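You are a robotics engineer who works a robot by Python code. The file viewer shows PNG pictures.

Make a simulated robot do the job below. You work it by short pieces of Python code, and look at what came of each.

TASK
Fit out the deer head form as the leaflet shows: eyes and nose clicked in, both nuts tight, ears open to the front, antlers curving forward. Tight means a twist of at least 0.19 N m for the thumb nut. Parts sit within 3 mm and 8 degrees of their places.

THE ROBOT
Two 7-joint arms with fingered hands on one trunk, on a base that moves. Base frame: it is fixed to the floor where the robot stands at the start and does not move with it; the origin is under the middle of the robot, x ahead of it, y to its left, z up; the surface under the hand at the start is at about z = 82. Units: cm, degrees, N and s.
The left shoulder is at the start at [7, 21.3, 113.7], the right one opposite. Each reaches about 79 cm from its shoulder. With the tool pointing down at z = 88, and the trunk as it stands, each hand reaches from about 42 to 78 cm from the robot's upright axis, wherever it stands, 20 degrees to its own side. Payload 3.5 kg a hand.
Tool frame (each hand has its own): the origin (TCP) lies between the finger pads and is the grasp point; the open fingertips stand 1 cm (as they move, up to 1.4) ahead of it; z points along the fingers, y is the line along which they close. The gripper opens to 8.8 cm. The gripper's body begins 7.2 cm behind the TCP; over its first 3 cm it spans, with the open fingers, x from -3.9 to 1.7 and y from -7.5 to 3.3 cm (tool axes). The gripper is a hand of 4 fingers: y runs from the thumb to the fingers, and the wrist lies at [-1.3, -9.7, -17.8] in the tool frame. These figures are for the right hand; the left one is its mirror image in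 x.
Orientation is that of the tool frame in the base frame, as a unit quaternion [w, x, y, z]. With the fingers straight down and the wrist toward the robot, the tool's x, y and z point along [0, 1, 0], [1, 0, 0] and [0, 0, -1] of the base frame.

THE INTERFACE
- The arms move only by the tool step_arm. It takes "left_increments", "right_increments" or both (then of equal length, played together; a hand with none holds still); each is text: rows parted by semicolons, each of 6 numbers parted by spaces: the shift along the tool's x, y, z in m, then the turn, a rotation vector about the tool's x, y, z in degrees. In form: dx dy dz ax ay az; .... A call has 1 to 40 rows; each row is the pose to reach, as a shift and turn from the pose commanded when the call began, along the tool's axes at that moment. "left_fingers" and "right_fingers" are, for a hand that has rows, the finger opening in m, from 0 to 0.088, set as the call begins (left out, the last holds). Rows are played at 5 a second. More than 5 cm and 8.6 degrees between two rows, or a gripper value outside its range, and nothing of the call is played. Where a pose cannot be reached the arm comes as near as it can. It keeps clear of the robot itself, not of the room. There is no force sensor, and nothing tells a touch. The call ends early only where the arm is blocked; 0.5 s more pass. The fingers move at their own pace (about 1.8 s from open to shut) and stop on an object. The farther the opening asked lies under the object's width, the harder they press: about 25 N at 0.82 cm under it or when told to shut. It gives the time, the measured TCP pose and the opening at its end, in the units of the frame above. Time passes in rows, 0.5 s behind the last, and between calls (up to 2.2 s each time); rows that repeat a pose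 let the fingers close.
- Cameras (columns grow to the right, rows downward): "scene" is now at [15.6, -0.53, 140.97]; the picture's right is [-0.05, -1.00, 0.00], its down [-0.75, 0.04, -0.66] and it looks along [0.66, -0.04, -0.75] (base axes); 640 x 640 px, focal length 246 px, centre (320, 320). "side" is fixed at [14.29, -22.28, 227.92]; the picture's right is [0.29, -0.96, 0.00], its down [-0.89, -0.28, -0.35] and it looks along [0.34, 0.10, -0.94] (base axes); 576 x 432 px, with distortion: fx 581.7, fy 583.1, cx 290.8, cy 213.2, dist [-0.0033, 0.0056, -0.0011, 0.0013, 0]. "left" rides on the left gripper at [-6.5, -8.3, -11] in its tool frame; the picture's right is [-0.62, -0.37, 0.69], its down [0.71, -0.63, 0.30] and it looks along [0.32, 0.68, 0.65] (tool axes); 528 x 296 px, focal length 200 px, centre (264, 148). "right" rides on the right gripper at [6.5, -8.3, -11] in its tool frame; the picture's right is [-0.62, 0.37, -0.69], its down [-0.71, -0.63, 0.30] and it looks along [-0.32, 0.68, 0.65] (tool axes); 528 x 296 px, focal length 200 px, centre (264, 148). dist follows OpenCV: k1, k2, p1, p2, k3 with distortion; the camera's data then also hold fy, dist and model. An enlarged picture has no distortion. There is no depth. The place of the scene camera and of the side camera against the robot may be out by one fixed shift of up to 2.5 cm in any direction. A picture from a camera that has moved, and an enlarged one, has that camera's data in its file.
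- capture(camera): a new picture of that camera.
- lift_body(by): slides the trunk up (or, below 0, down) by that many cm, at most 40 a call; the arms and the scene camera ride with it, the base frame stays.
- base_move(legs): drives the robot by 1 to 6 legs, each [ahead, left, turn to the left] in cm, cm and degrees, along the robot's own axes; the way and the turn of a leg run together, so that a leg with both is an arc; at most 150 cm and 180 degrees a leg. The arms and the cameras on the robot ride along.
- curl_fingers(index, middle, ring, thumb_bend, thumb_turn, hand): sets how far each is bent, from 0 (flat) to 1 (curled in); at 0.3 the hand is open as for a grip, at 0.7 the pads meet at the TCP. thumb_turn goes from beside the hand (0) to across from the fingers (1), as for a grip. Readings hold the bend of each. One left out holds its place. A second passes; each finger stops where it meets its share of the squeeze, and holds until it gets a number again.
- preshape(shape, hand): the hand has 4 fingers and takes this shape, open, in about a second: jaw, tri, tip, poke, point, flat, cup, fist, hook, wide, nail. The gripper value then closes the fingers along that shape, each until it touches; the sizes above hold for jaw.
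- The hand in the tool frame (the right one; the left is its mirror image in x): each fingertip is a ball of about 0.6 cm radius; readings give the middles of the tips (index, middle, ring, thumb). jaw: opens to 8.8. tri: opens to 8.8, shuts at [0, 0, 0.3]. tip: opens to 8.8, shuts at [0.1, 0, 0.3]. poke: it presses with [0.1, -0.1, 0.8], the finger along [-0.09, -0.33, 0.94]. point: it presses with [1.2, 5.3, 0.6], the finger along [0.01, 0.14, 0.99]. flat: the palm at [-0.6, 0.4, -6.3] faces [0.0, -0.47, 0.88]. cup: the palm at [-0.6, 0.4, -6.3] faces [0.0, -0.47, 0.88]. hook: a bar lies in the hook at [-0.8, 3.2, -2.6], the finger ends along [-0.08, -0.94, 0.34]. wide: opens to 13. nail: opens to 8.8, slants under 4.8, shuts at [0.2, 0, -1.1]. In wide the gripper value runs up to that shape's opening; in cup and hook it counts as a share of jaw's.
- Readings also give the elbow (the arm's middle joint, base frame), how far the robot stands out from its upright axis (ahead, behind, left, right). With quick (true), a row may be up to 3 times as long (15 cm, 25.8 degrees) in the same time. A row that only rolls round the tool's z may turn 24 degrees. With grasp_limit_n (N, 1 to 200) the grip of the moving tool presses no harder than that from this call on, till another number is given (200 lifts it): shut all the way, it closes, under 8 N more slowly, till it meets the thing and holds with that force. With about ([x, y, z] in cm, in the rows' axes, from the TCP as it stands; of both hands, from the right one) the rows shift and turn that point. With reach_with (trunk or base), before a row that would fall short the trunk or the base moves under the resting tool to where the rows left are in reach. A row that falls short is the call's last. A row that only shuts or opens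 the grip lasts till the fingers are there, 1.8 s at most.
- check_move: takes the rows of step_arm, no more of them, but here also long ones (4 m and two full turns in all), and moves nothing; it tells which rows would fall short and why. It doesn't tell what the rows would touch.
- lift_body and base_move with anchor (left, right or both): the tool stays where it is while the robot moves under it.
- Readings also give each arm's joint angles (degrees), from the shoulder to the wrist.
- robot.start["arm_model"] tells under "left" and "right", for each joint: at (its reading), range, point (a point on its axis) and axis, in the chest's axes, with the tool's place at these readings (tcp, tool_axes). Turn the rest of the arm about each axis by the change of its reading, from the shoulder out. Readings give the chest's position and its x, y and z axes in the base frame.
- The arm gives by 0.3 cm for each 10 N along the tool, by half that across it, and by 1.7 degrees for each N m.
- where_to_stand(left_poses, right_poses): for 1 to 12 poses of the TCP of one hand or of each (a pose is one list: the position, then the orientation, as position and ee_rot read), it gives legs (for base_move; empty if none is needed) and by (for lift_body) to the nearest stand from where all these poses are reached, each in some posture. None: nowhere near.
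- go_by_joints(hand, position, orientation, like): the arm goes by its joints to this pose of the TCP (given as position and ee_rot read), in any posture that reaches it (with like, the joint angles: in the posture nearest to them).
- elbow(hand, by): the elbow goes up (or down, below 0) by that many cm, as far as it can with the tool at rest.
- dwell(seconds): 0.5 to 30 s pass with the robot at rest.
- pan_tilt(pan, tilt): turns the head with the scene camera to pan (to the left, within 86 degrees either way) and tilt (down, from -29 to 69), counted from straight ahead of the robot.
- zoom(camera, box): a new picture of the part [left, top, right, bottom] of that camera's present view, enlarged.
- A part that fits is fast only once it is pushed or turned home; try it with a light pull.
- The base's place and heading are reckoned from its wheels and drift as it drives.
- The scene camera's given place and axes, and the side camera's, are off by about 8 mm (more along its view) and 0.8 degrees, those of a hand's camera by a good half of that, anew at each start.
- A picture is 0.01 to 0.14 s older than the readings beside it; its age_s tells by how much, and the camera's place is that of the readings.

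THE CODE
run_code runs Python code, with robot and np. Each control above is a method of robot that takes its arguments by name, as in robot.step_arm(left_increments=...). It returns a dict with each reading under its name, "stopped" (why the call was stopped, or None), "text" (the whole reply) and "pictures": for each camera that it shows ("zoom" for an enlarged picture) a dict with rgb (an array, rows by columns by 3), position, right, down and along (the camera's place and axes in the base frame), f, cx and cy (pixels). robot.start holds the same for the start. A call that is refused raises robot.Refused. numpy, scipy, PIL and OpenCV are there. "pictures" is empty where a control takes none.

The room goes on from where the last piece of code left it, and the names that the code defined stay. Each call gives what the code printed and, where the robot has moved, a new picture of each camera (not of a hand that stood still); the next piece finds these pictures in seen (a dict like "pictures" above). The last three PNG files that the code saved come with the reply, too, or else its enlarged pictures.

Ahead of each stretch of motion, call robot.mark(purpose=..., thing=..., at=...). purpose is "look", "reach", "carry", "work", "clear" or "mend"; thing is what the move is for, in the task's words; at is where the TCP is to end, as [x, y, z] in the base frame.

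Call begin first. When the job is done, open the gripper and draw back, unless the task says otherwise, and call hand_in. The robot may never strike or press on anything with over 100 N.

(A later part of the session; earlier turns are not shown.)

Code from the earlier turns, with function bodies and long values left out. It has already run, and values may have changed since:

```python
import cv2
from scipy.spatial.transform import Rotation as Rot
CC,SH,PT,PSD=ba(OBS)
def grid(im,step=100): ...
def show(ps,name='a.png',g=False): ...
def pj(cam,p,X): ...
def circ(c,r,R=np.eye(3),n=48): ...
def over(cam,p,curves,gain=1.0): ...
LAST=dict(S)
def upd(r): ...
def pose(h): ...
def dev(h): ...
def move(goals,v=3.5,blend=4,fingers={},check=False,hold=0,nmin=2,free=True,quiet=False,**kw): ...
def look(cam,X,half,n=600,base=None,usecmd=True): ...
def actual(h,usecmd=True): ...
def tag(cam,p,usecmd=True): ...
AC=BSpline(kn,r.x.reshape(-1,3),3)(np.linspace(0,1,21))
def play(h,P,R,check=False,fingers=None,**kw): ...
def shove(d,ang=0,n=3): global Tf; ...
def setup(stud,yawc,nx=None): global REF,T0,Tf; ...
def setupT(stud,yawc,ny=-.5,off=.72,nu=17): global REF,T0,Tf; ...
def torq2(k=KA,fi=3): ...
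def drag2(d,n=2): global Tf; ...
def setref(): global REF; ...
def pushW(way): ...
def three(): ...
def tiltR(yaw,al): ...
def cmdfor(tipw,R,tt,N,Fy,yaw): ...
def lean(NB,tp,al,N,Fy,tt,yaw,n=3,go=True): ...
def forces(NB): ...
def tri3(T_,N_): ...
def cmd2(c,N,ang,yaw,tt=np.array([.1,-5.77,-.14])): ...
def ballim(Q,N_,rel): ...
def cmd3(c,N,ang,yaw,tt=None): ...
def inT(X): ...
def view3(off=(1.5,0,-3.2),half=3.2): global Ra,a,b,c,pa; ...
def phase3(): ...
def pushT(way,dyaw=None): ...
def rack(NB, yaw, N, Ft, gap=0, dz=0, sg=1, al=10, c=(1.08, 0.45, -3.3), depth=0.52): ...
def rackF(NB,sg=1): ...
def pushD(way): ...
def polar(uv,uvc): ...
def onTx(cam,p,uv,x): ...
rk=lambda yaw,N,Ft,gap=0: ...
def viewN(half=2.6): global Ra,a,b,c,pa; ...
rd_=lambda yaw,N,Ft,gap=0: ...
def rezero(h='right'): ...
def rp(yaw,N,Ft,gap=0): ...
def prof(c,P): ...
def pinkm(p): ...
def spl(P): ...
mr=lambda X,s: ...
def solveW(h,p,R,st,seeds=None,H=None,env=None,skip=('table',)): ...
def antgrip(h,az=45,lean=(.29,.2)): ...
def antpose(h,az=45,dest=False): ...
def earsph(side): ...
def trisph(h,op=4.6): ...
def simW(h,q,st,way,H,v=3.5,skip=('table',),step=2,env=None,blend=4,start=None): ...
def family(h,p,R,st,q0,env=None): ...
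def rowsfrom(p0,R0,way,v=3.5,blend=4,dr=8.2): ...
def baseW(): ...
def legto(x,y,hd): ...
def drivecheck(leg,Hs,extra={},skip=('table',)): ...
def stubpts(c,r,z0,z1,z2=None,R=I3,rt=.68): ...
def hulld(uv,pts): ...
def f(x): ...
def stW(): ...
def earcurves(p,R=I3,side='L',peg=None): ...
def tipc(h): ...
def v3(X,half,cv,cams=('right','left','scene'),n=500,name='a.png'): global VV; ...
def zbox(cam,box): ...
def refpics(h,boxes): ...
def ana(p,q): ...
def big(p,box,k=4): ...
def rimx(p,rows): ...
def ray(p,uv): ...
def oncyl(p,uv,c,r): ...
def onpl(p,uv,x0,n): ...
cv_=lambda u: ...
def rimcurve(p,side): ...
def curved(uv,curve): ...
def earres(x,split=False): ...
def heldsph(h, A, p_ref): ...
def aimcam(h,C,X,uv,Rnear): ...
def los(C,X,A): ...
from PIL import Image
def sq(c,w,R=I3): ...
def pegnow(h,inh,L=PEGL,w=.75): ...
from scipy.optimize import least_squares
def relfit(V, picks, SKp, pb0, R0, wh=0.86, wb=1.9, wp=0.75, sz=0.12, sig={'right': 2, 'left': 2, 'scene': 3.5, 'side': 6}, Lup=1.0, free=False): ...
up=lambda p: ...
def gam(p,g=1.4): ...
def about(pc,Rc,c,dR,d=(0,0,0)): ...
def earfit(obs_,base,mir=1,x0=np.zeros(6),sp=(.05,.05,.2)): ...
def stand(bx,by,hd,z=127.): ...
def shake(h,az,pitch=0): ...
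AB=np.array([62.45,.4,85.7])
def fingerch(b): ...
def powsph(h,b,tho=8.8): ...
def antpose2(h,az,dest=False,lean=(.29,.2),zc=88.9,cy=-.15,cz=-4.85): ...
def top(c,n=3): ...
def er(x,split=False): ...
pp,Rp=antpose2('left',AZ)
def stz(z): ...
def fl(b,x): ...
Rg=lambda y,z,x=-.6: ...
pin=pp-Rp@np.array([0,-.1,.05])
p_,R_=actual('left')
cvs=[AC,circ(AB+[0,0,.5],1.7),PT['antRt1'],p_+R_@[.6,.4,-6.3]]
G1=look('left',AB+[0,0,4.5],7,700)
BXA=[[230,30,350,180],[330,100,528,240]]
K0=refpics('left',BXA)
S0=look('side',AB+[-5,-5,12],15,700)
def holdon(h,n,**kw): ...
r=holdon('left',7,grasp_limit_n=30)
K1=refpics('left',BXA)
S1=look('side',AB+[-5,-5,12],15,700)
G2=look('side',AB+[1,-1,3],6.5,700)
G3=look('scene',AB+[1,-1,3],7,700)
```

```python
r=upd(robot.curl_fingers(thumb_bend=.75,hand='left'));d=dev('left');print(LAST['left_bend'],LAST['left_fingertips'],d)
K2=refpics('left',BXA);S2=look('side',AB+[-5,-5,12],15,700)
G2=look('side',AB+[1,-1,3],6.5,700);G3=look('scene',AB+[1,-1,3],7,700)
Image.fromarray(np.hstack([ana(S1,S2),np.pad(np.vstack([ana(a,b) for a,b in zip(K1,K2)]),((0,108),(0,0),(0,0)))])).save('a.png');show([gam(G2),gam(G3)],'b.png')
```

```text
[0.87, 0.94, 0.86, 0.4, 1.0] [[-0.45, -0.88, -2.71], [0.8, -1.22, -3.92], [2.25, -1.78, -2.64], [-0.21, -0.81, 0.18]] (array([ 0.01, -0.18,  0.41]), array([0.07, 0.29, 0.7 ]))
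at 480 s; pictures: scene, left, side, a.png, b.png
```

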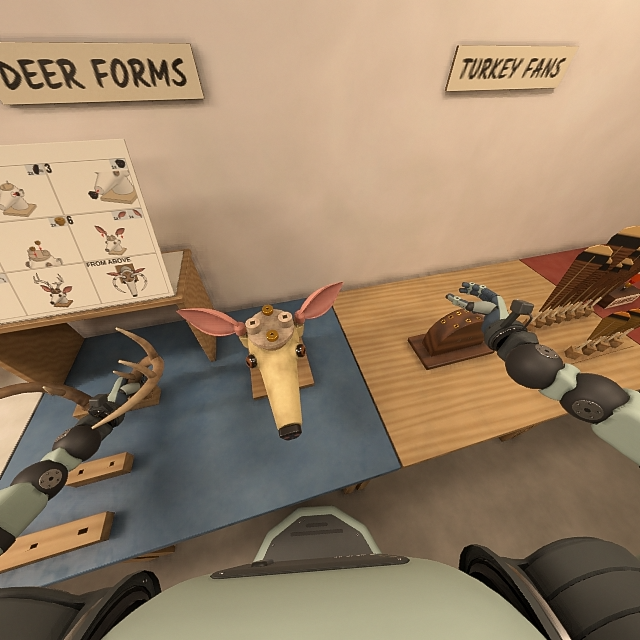

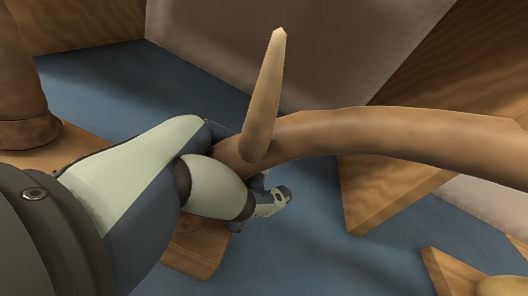

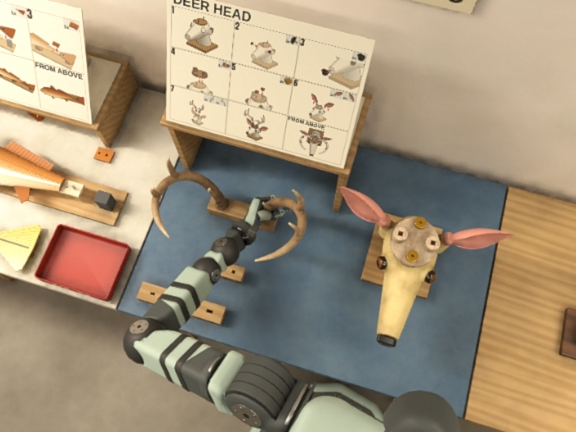

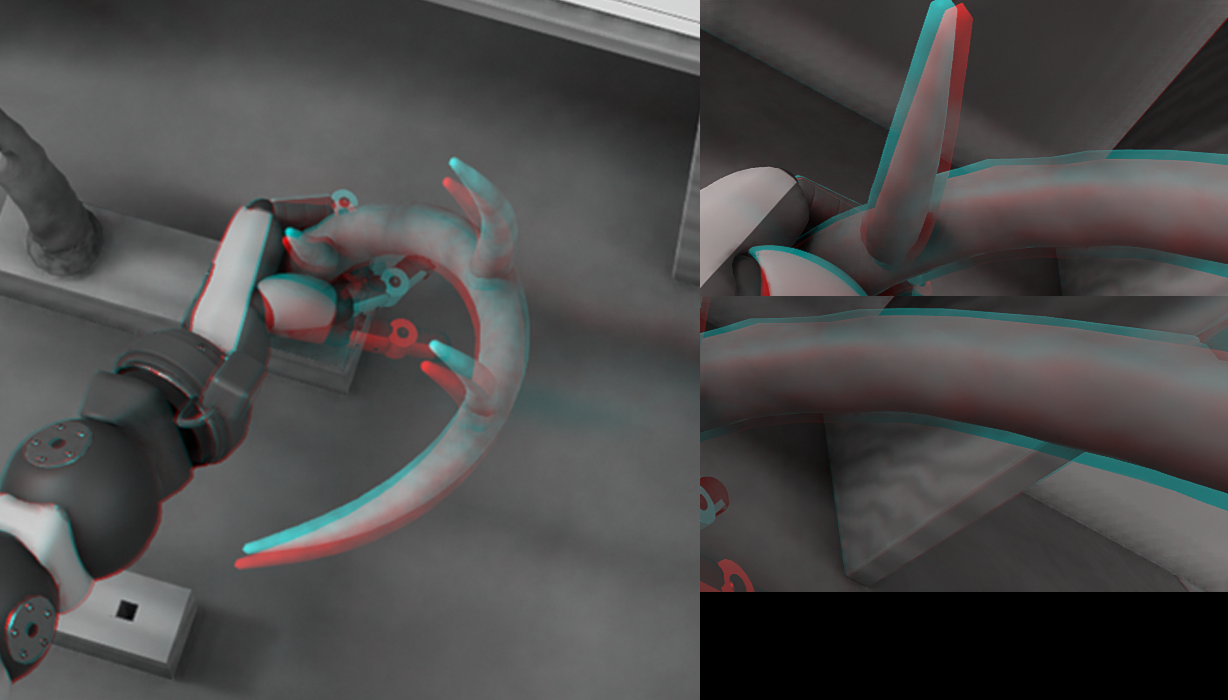

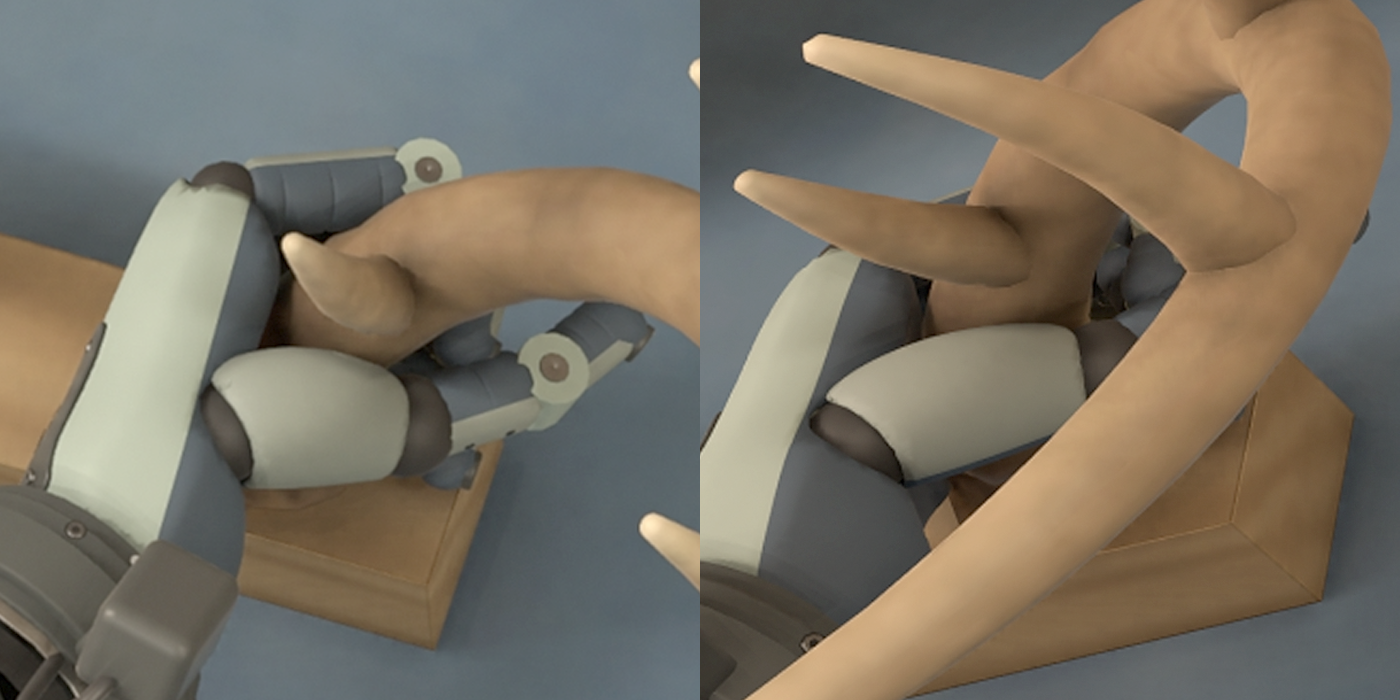

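```python
robot.mark(purpose='carry',thing='right antler',at=[64.3,-44.6,108.7])
pc,Rc_=pose('left');sh=Rc_@np.array([0,-.03,.2])
P=np.array([pc+sh+[0,0,d] for d in(.2,.6,1.2,1.9,2.6,3.3,4.0,4.3)])
r=play('left',P,np.array([Rc_]*len(P)));print(LAST['left_bend'],LAST['left_fingertips'])
K3=refpics('left',BXA);S3=look('side',AB+[-5,-5,12],15,700)
G2=look('left',AB+[0,0,3],5,700);G3=look('scene',AB+[0,0,3],5,700)
Image.fromarray(np.hstack([ana(S2,S3),np.pad(np.vstack([ana(a,b) for a,b in zip(K2,K3)]),((0,108),(0,0),(0,0)))])).save('a.png');show([gam(G2),gam(G3)],'b.png')
```

```text
left 8 rows 2.1 s; at [66.1  -4.27 92.46] yaw 34 dev [ 2.22 -0.13  1.02] [ 1.03 -0.25 -0.97] open 1.64 q [150. 113.   4. 102.  -3.   1. -31.]
[0.87, 0.93, 0.85, 0.42, 1.0] [[-0.34, -0.88, -2.81], [0.97, -1.14, -3.78], [2.24, -1.82, -2.61], [0.72, -0.6, 0.11]]
at 482 s; pictures: scene, right, left, side, a.png, b.png
```

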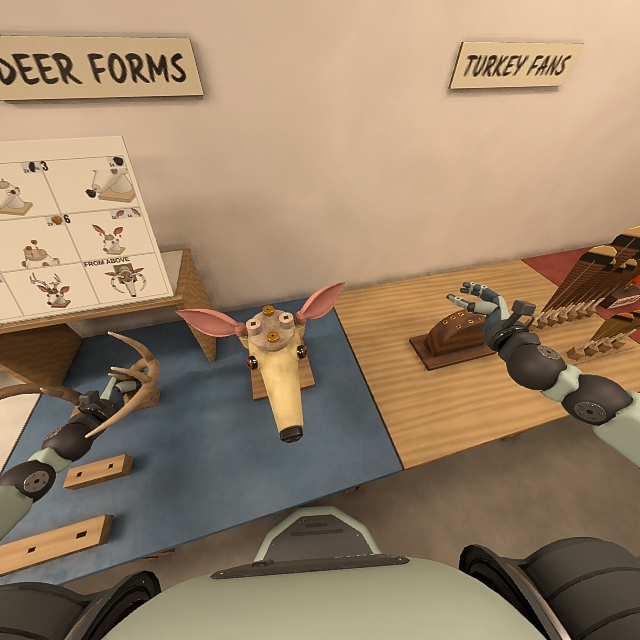

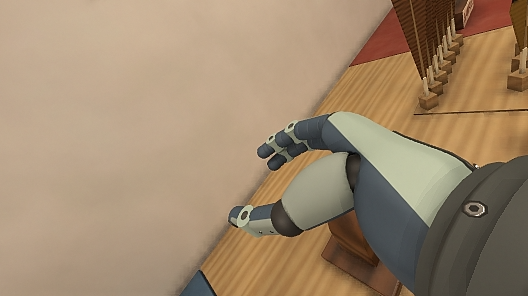

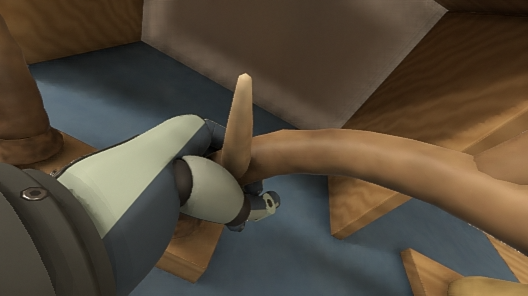

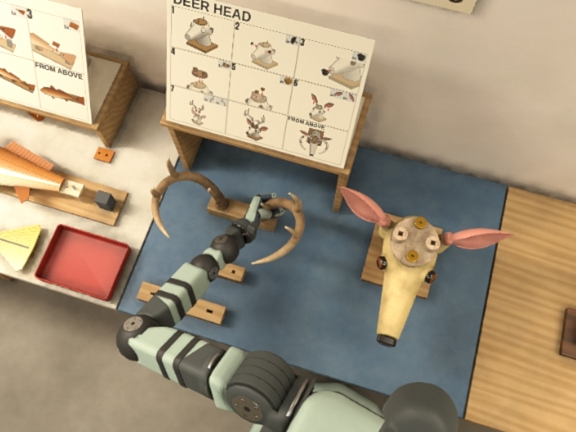

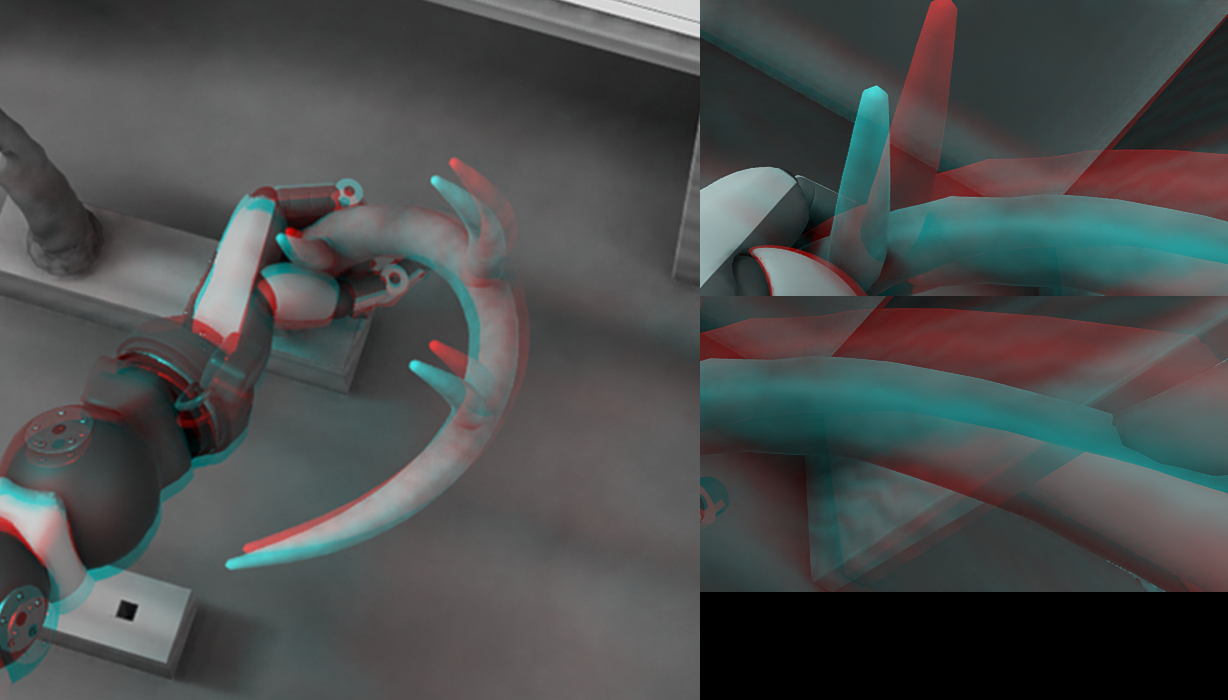

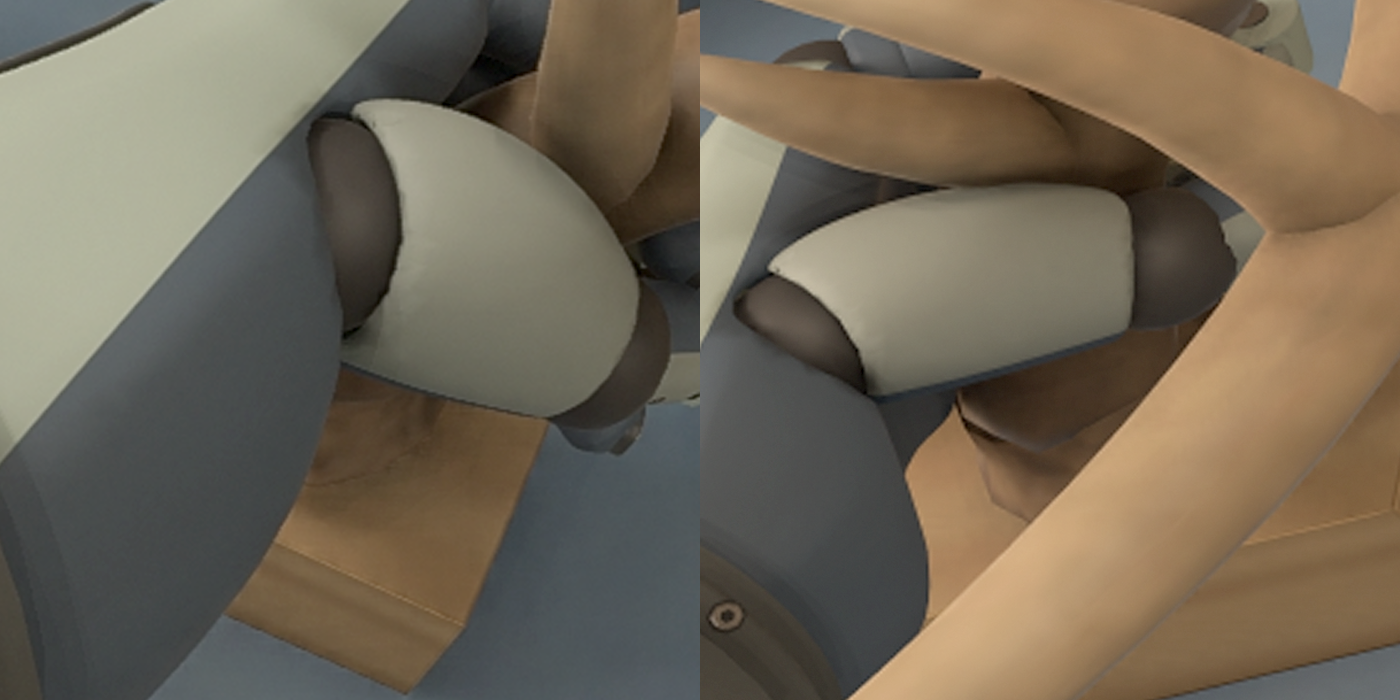

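```python
robot.mark(purpose='mend',thing='right antler',at=[66.0,-4.3,88.2])
pc,Rc_=pose('left')
P=np.array([pc+[0,-.1,-.8],pc+[0,-.2,-1.7],pc+[0,-.25,-2.4]])
r=play('left',P,np.array([Rc_]*3))
r=upd(robot.curl_fingers(index=.72,middle=.72,ring=.72,thumb_bend=.3,hand='left'));d=dev('left');print(LAST['left_bend'],LAST['left_fingertips'],d)
S4=look('side',AB+[-5,-5,12],15,700);G2=look('side',AB+[1,-1,3],6.5,700)
show([ana(S0,S4),gam(G2)])
```

```text
left 3 rows 1.1 s; at [66.1  -4.52 90.06] yaw 34 dev [ 0.09 -0.15  0.3 ] [0.03 0.16 0.3 ] open 1.62 q [155. 114.  -1. 100.  -4.   1. -32.]
[0.82, 0.8, 0.73, 0.36, 1.0] [[-0.46, -0.99, -1.71], [0.77, -0.54, -1.61], [2.18, -0.04, -0.34], [2.71, -4.44, -0.34]] (array([0.21, 0.06, 0.16]), array([-0.15,  0.17, -0.21]))
at 485 s; pictures: scene, right, left, side, a.png
```

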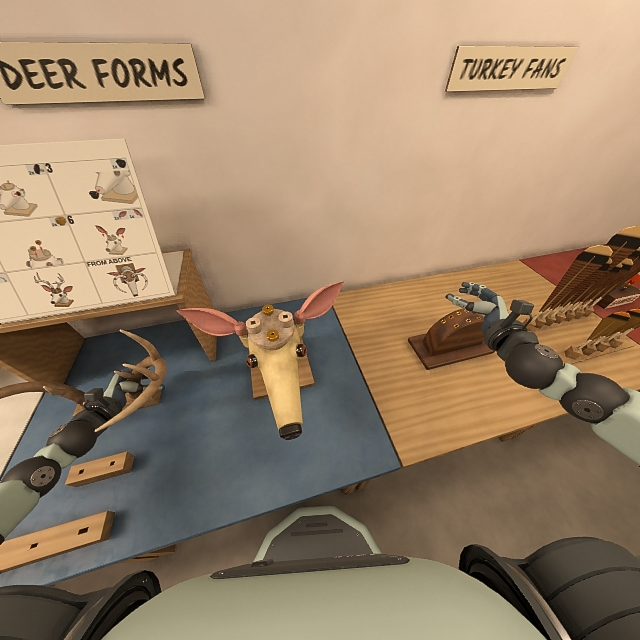

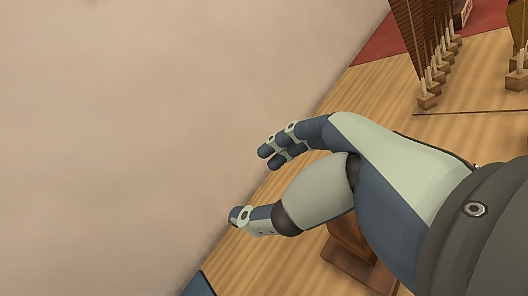

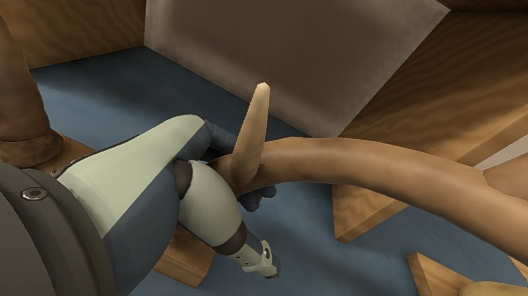

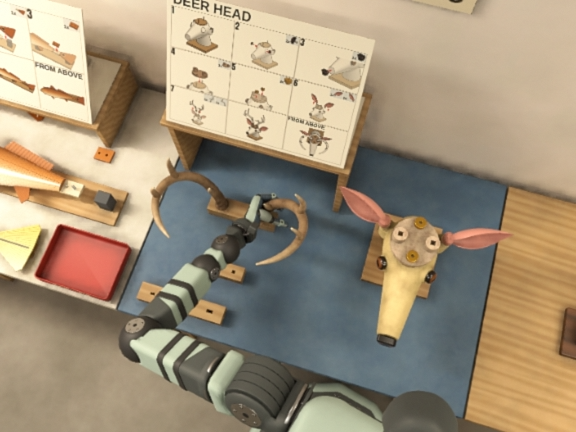

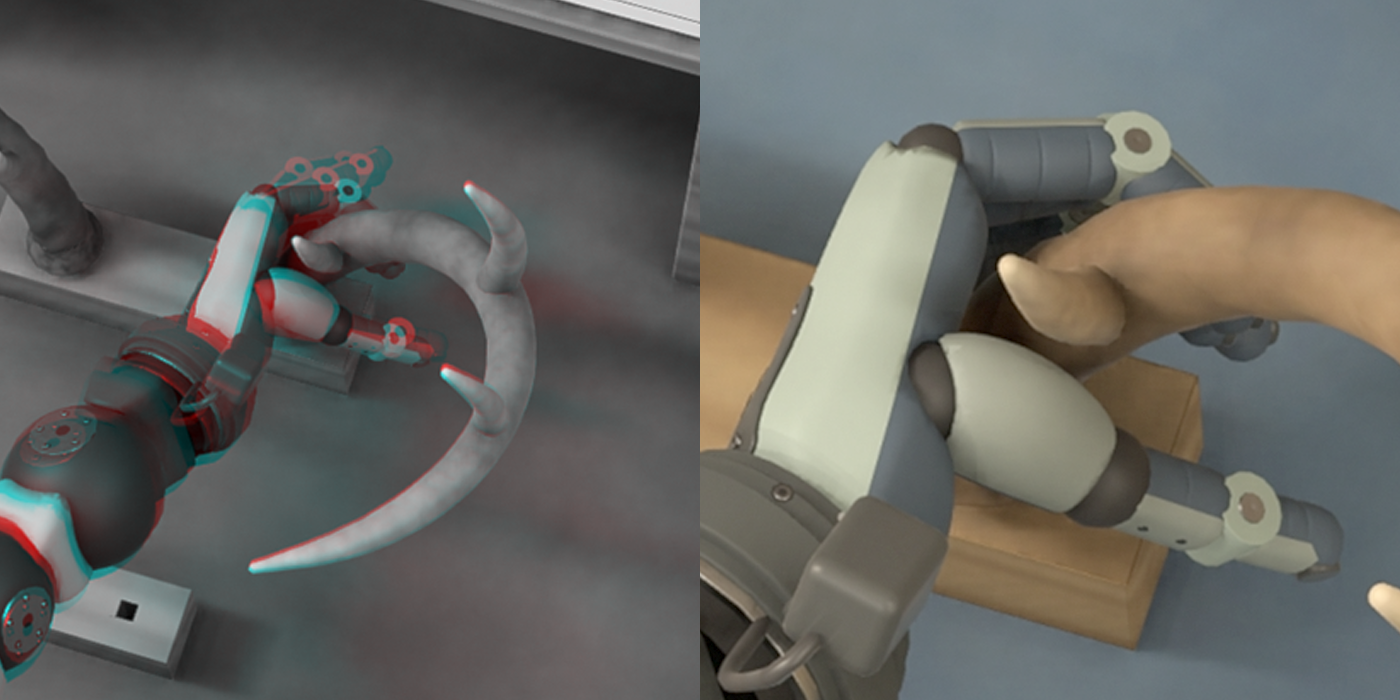

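```python
G3n=look('scene',AB+[0,0,3],5,700)
cvs=[circ(AB+[0,0,.3],1.75),np.array([[60.45,-3.05,85.65],[60.45,4,85.65]]),PT['arackFR']]
show([grid(over('scene',G3,cvs,1.6)),grid(over('scene',G3n,cvs,1.6))])
def shift(a,b,box):
    g=lambda p:cv2.GaussianBlur(cv2.cvtColor(p['rgb'],cv2.COLOR_RGB2GRAY).astype(np.float32),(0,0),1.2)
    l,t,r_,b_=box;W=np.eye(2,3,dtype=np.float32);m=np.zeros(a['rgb'].shape[:2],np.uint8);m[t:b_,l:r_]=1
    cc,W=cv2.findTransformECC(g(a),g(b),W,cv2.MOTION_TRANSLATION,(3,200,1e-6),m,1);return np.round(W[:,2],2),round(cc,3)
for nm,K,S in(('fingers',K1,S1),('thumb',K2,S2)):
    print(nm,'bg leg corner',shift(K0[1],K[1],(110,230,230,295)),'bg',shift(K0[0],K[0],(10,10,170,110)),'| side: hand',shift(S0,S,(185,230,235,330)),'wrist',shift(S0,S,(20,400,120,480)),'camera',shift(S0,S,(175,370,250,450)))
print(K0[0]['f'],K0[1]['f'])
```

```text
fingers bg leg corner (array([-1.67, -1.4 ], dtype=float32), 0.996) bg (array([-2.43,  0.11], dtype=float32), 0.998) | side: hand (array([2.99, 0.17], dtype=float32), 0.999) wrist (array([ 2.6 , -0.52], dtype=float32), 0.995) camera (array([2.92, 0.36], dtype=float32), 0.993)
thumb bg leg corner (array([-3.6 , -1.24], dtype=float32), 0.994) bg (array([-5.3 ,  0.31], dtype=float32), 0.997) | side: hand (array([5.56, 0.9 ], dtype=float32), 0.998) wrist (array([5.85, 1.23], dtype=float32), 0.994) camera (array([6.28, 1.9 ], dtype=float32), 0.987)
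395.0 423.2
at 485 s; pictures: a.png
```

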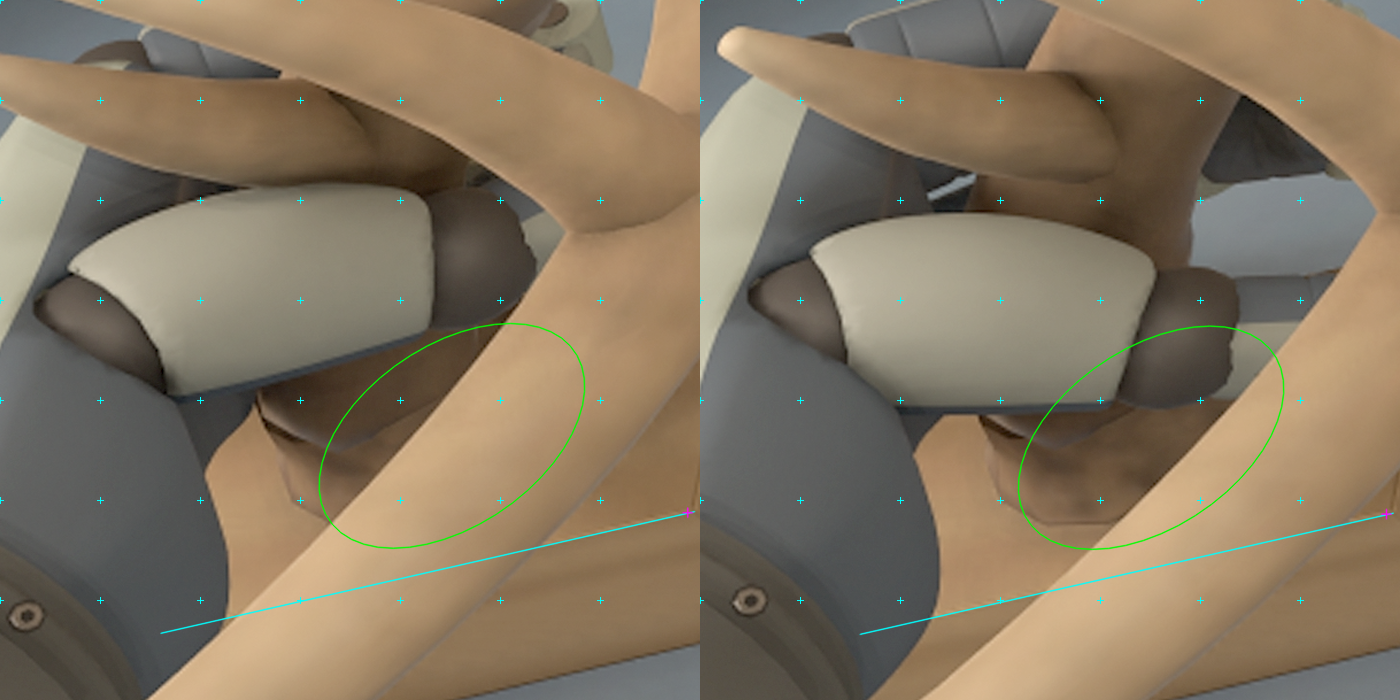

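```python
PC=AB+[0,0,-1.2]
def tilt(tx,ty,yaw=0): return Rot.from_rotvec(np.radians([-ty,tx,yaw])).as_matrix()   # top leans by tx toward +x, ty toward +y
p2,R2=about(pin,Rp,PC,tilt(-1.2,-3.0))
r=move({'left':[(p2,R2)]},v=.8,nmin=4,fingers={'left':6.0});print(LAST['left_bend'],LAST['left_fingertips'])
S5=look('side',AB+[-5,-5,12],15,700);G2=look('side',AB+[1,-1,3],6.5,700)
show([ana(S0,S5),gam(G2)])
```

```text
left 4 rows; at [65.95 -4.24 88.08] dev(tool) [ 0.13 -0.1   0.  ] [ 0.08  0.27 -0.19] open 5.99
[0.43, 0.43, 0.43, 0.42, 0.99] [[-0.54, 3.54, 0.31], [0.92, 3.57, 0.3], [2.32, 3.64, 0.08], [0.0, -3.72, 0.31]]
at 486 s; pictures: scene, left, side, a.png
```

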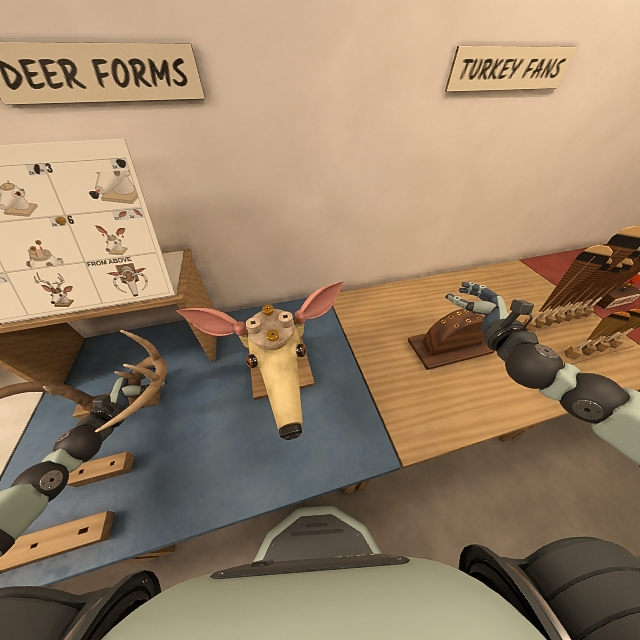

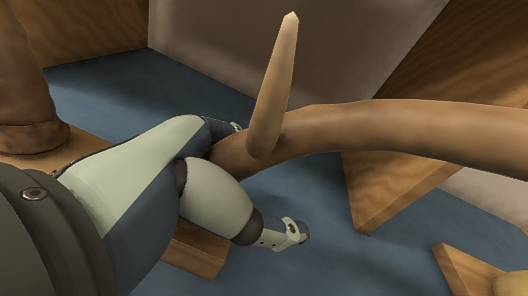

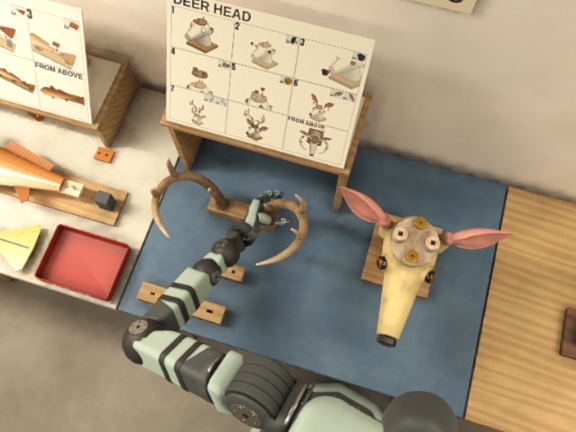

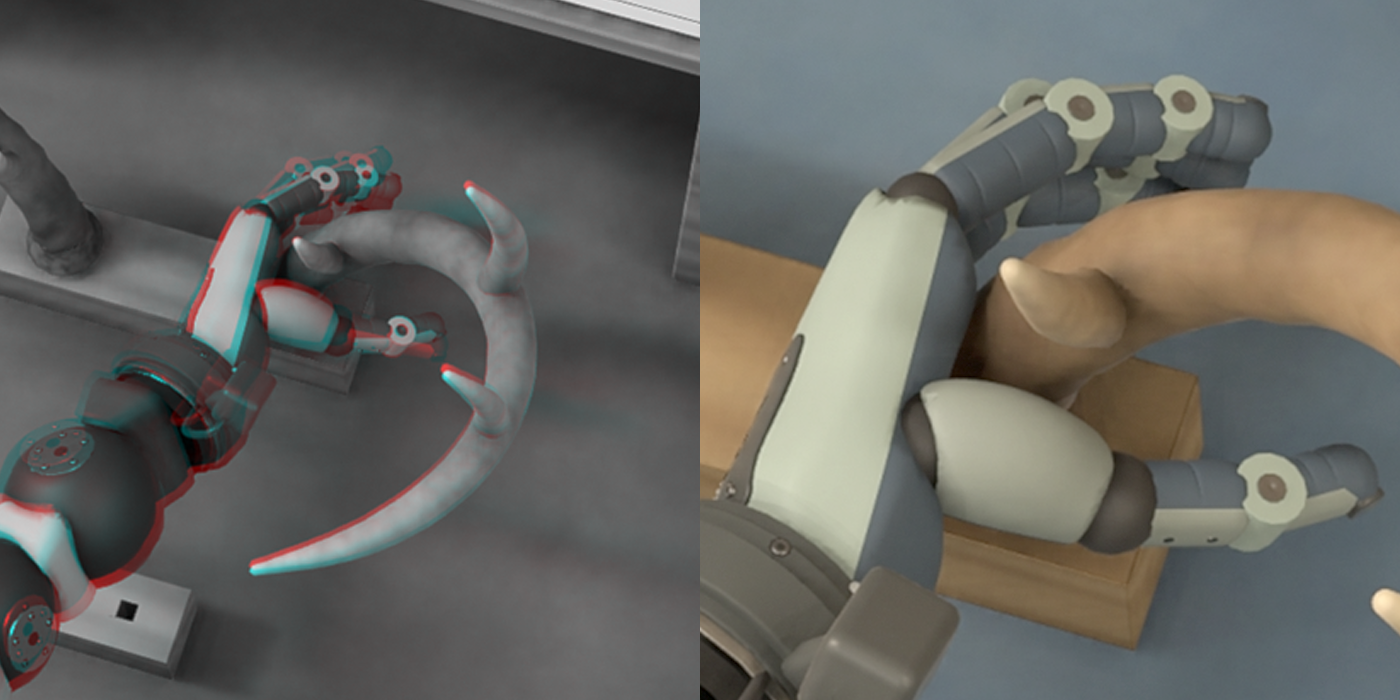

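```python
def raw(cam,box): return tag(cam,robot.zoom(camera=cam,box=box)['pictures']['zoom'])
def boxof(cam,X,m=10):
    b=tag(cam,robot.capture(camera=cam)['pictures'][cam]);uv=pj(cam,b,np.array(X));H,W=b['rgb'].shape[:2]
    return [int(max(0,uv[:,0].min()-m)),int(max(0,uv[:,1].min()-m)),int(min(W,uv[:,0].max()+m)),int(min(H,uv[:,1].max()+m))]
def tmatch(a,b,uv,w=13,s=45):
    g=lambda p:cv2.GaussianBlur(p['rgb'].astype(np.float32),(0,0),.9);u,v=int(round(uv[0])),int(round(uv[1]));A=np.pad(g(a),((99,99),(99,99),(0,0)),'edge');B=np.pad(g(b),((99,99),(99,99),(0,0)),'edge');u+=99;v+=99
    r=cv2.matchTemplate(B[v-w-s:v+w+s+1,u-w-s:u+w+s+1],A[v-w:v+w+1,u-w:u+w+1],cv2.TM_CCOEFF_NORMED);j,i=np.unravel_index(r.argmax(),r.shape);d=np.array([i-s,j-s],float)
    if 0<i<2*s and 0<j<2*s: d+=[(r[j,i-1]-r[j,i+1])/(2*(r[j,i-1]-2*r[j,i]+r[j,i+1])),(r[j-1,i]-r[j+1,i])/(2*(r[j-1,i]-2*r[j,i]+r[j+1,i]))]
    return d,r.max()
class Track:
    def __init__(s,X,fix,pivot):
        s.X=np.array(X);s.fix=fix;s.c=pivot;s.box={c:boxof(c,list(X)+[fix],12) for c in('side','scene')};s.ref={c:raw(c,s.box[c]) for c in s.box}
    def __call__(s,S=45):
        O=[];s.now={}
        for c in s.box:
            a=s.ref[c];b=s.now[c]=raw(c,s.box[c]);sh=tmatch(a,b,pj(c,a,s.fix)[0],18,20)[0] if c=='scene' else 0
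            for X in s.X:
                uv=pj(c,a,X)[0];d,q=tmatch(a,b,uv,s=S)
                if q>.6: O.append((c,a,X,uv+d-sh,q))
        def res(x):
            R=tilt(*x[3:]);return np.r_[np.concatenate([(pj(c,a,s.c+R@(X-s.c)+x[:3])[0]-uv)/1. for c,a,X,uv,q in O]),x[:2]/.08]
        f=least_squares(res,np.zeros(6),loss='soft_l1');print('rise %.2f  lean +x %.2f  +y %.2f  yaw %.2f'%tuple(f.x[2:]),'shift',np.round(f.x[:2],2),'n',len(O),'res',np.round(np.abs(f.fun).max(),1));return f.x
TK=Track([PT[k] for k in('antRt1','antRt2','antRt3','antRtip')],PT['erackFR'],PC);print(TK.box)
r=upd(robot.curl_fingers(index=1,middle=1,ring=1,hand='left'));r=holdon('left',6)
x=TK()
r=upd(robot.curl_fingers(thumb_bend=.75,hand='left'));print(LAST['left_bend'],LAST['left_fingertips'],dev('left'))
x=TK();S6=look('side',AB+[-5,-5,12],15,700)
print('hand',shift(S5,S6,(190,235,235,330)),shift(S5,S6,(20,410,120,490)),shift(S5,S6,(175,380,250,450)))
show([ana(S5,S6),gam(look('side',AB+[1,-1,3],6.5,700))])
```

```text
{'side': [228, 182, 307, 293], 'scene': [83, 318, 135, 481]}
488.9 bend [0.9, 0.94, 0.85, 0.38, 1.0] tips [[-0.36, -1.48, -3.27], [0.77, -1.34, -3.95], [2.18, -1.49, -2.6], [0.0, -3.72, 0.31]] dev [ 0.14 -0.1   0.22] [0.41 0.47 0.15] None
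rise 0.04  lean +x -0.07  +y 0.20  yaw -0.07 shift [-0.01 -0.03] n 8 res 0.6
[0.93, 0.95, 0.85, 0.78, 1.0] [[-0.36, -0.8, -3.88], [0.94, -1.12, -4.14], [2.16, -1.44, -2.53], [-0.03, 0.59, -0.29]] (array([ 0.21, -0.15,  0.29]), array([0.51, 0.46, 1.01]))
rise -0.01  lean +x 2.22  +y 2.66  yaw 0.46 shift [-0.02 -0.09] n 8 res 51.2
hand (array([ 4.8 , -0.58], dtype=float32), 0.996) (array([ 2.82, -1.14], dtype=float32), 0.995) (array([4.55, 1.4 ], dtype=float32), 0.971)
at 490 s; pictures: scene, left, side, a.png
```

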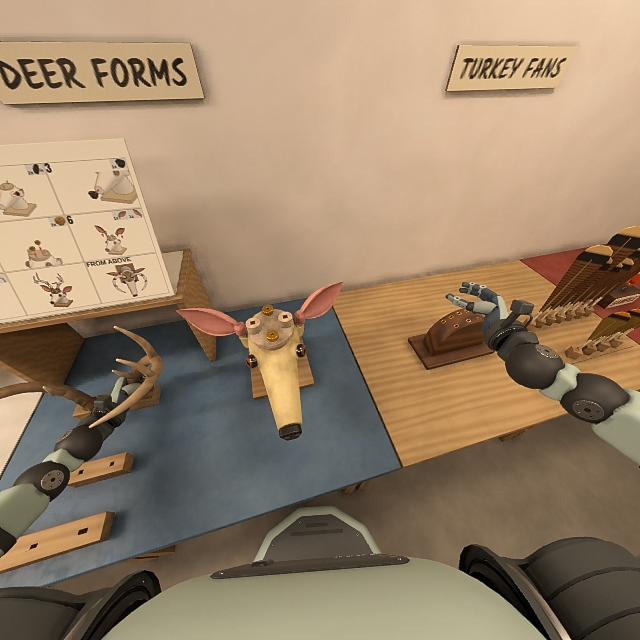

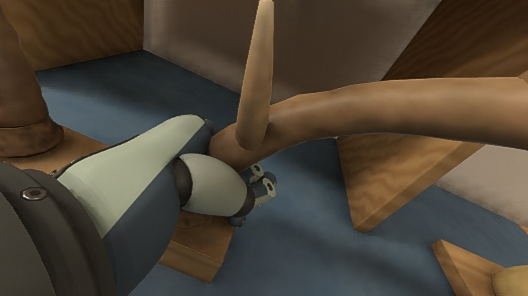

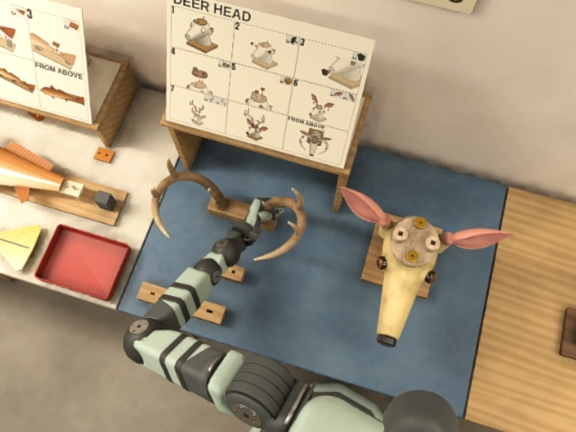

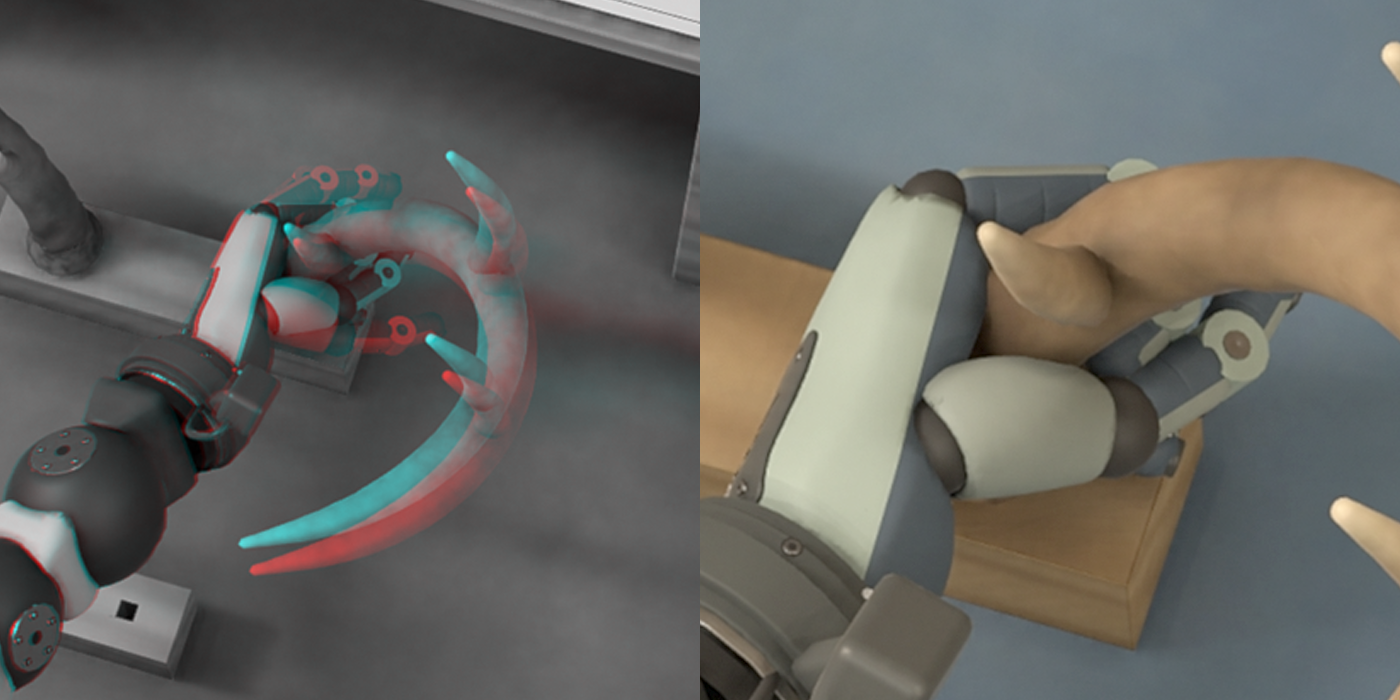

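```python
GC=np.array([63.2,0,88.9])
def dev2(h):
    p,R=pose(h);m,Q=actual(h,False);w=Rot.from_matrix(Q@R.T).as_rotvec(degrees=True);c=m+Q@R.T@(GC-p)-GC
    print('hand off at grip',np.round(c,2),'lean +x %.2f +y %.2f yaw %.2f'%(w[1],-w[0],w[2]),'bend',LAST[h+'_bend'])
dev2('left')
pc,Rc_=pose('left')
A=[about(pc,Rc_,GC,tilt(-3.4*f,-3.6*f),np.array([-.05,-.2,0])*f) for f in(.35,.7,1,1)]
r=play('left',np.array([a[0] for a in A]),np.array([a[1] for a in A]));dev2('left');print(LAST['left_fingertips'])
x=TK(60)
```

```text
hand off at grip [ 0.07 -0.22 -0.26] lean +x -0.47 +y -0.77 yaw -0.75 bend [0.93, 0.95, 0.85, 0.78, 1.0]
left 4 rows 0.8 s; at [65.94 -4.39 87.96] yaw 34 dev [ 0.26 -0.09  0.07] [0.49 0.45 0.26] open 2.19 q [157. 117.  -6.  98.  -8.   0. -43.]
hand off at grip [ 0.08 -0.07 -0.17] lean +x 0.13 +y -0.35 yaw -0.53 bend [0.93, 0.96, 0.85, 0.71, 0.93]
[[-0.55, -0.84, -3.89], [0.84, -1.18, -4.25], [2.22, -1.57, -2.49], [-0.84, 0.12, -0.3]]
rise -0.07  lean +x 0.17  +y 1.13  yaw 0.41 shift [-0.01 -0.04] n 8 res 2.4
at 491 s; pictures: scene, left, side, 2361_zoom.png, 2362_zoom.png
```

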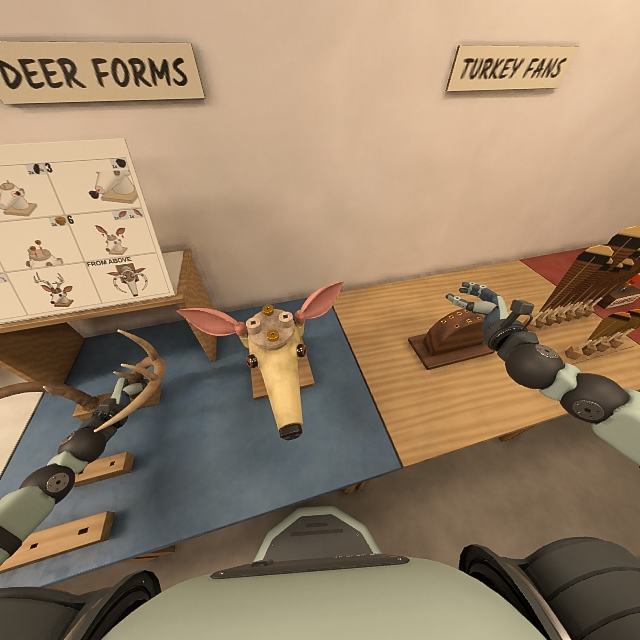

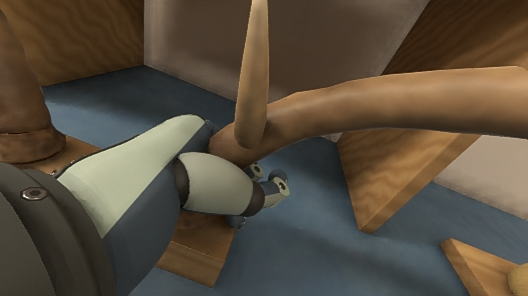

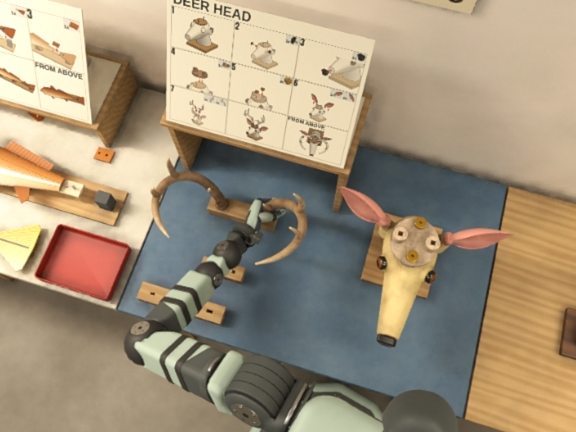

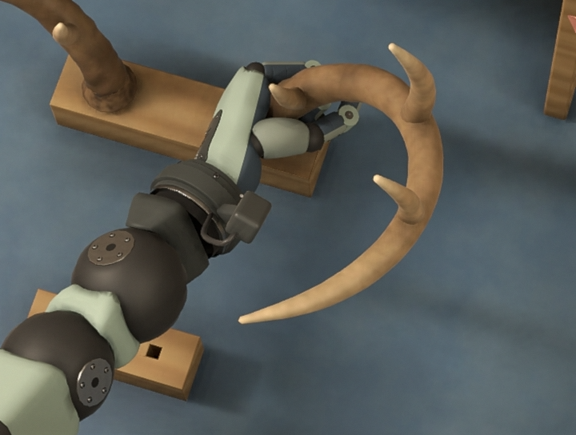

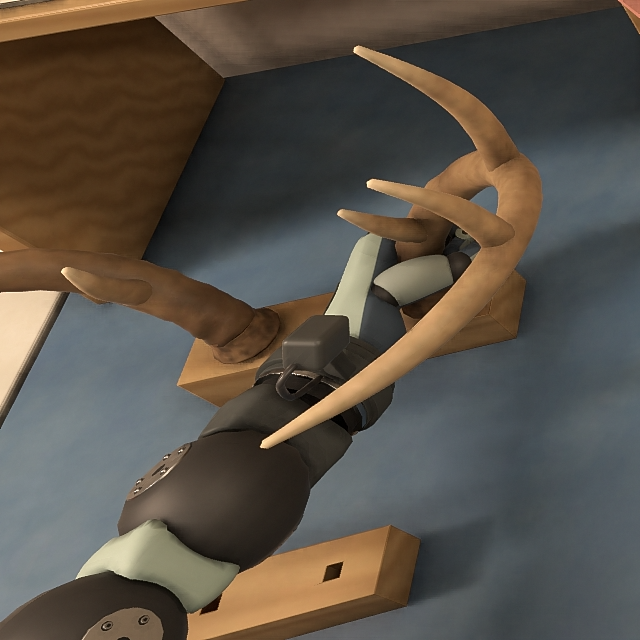

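```python
robot.mark(purpose='carry',thing='right antler',at=[64.3,-44.9,108.5])
pc,Rc_=pose('left')
A=[about(pc,Rc_,PC,tilt(.9,0),(0,0,d)) for d in(.1,.35,.65,1.0)]
r=play('left',np.array([a[0] for a in A]),np.array([a[1] for a in A]));dev2('left');print(LAST['left_fingertips'])
x=TK(60)
```

```text
left 4 rows 1.5 s; at [65.99 -4.39 88.91] yaw 34 dev [ 0.18 -0.01  0.13] [ 0.18 -0.37 -0.01] open 2.1 q [155. 115.  -4. 100.  -8.   2. -41.]
hand off at grip [-0.   -0.03 -0.25] lean +x -0.23 +y 0.32 yaw -0.08 bend [0.93, 0.96, 0.85, 0.73, 0.92]
[[-0.55, -0.84, -3.89], [0.89, -1.19, -4.32], [2.22, -1.57, -2.49], [-0.92, 0.33, -0.56]]
rise 0.69  lean +x 0.24  +y 2.77  yaw 0.79 shift [-0.01 -0.07] n 8 res 59.8
at 492 s; pictures: scene, left, side, 2366_zoom.png, 2367_zoom.png
```

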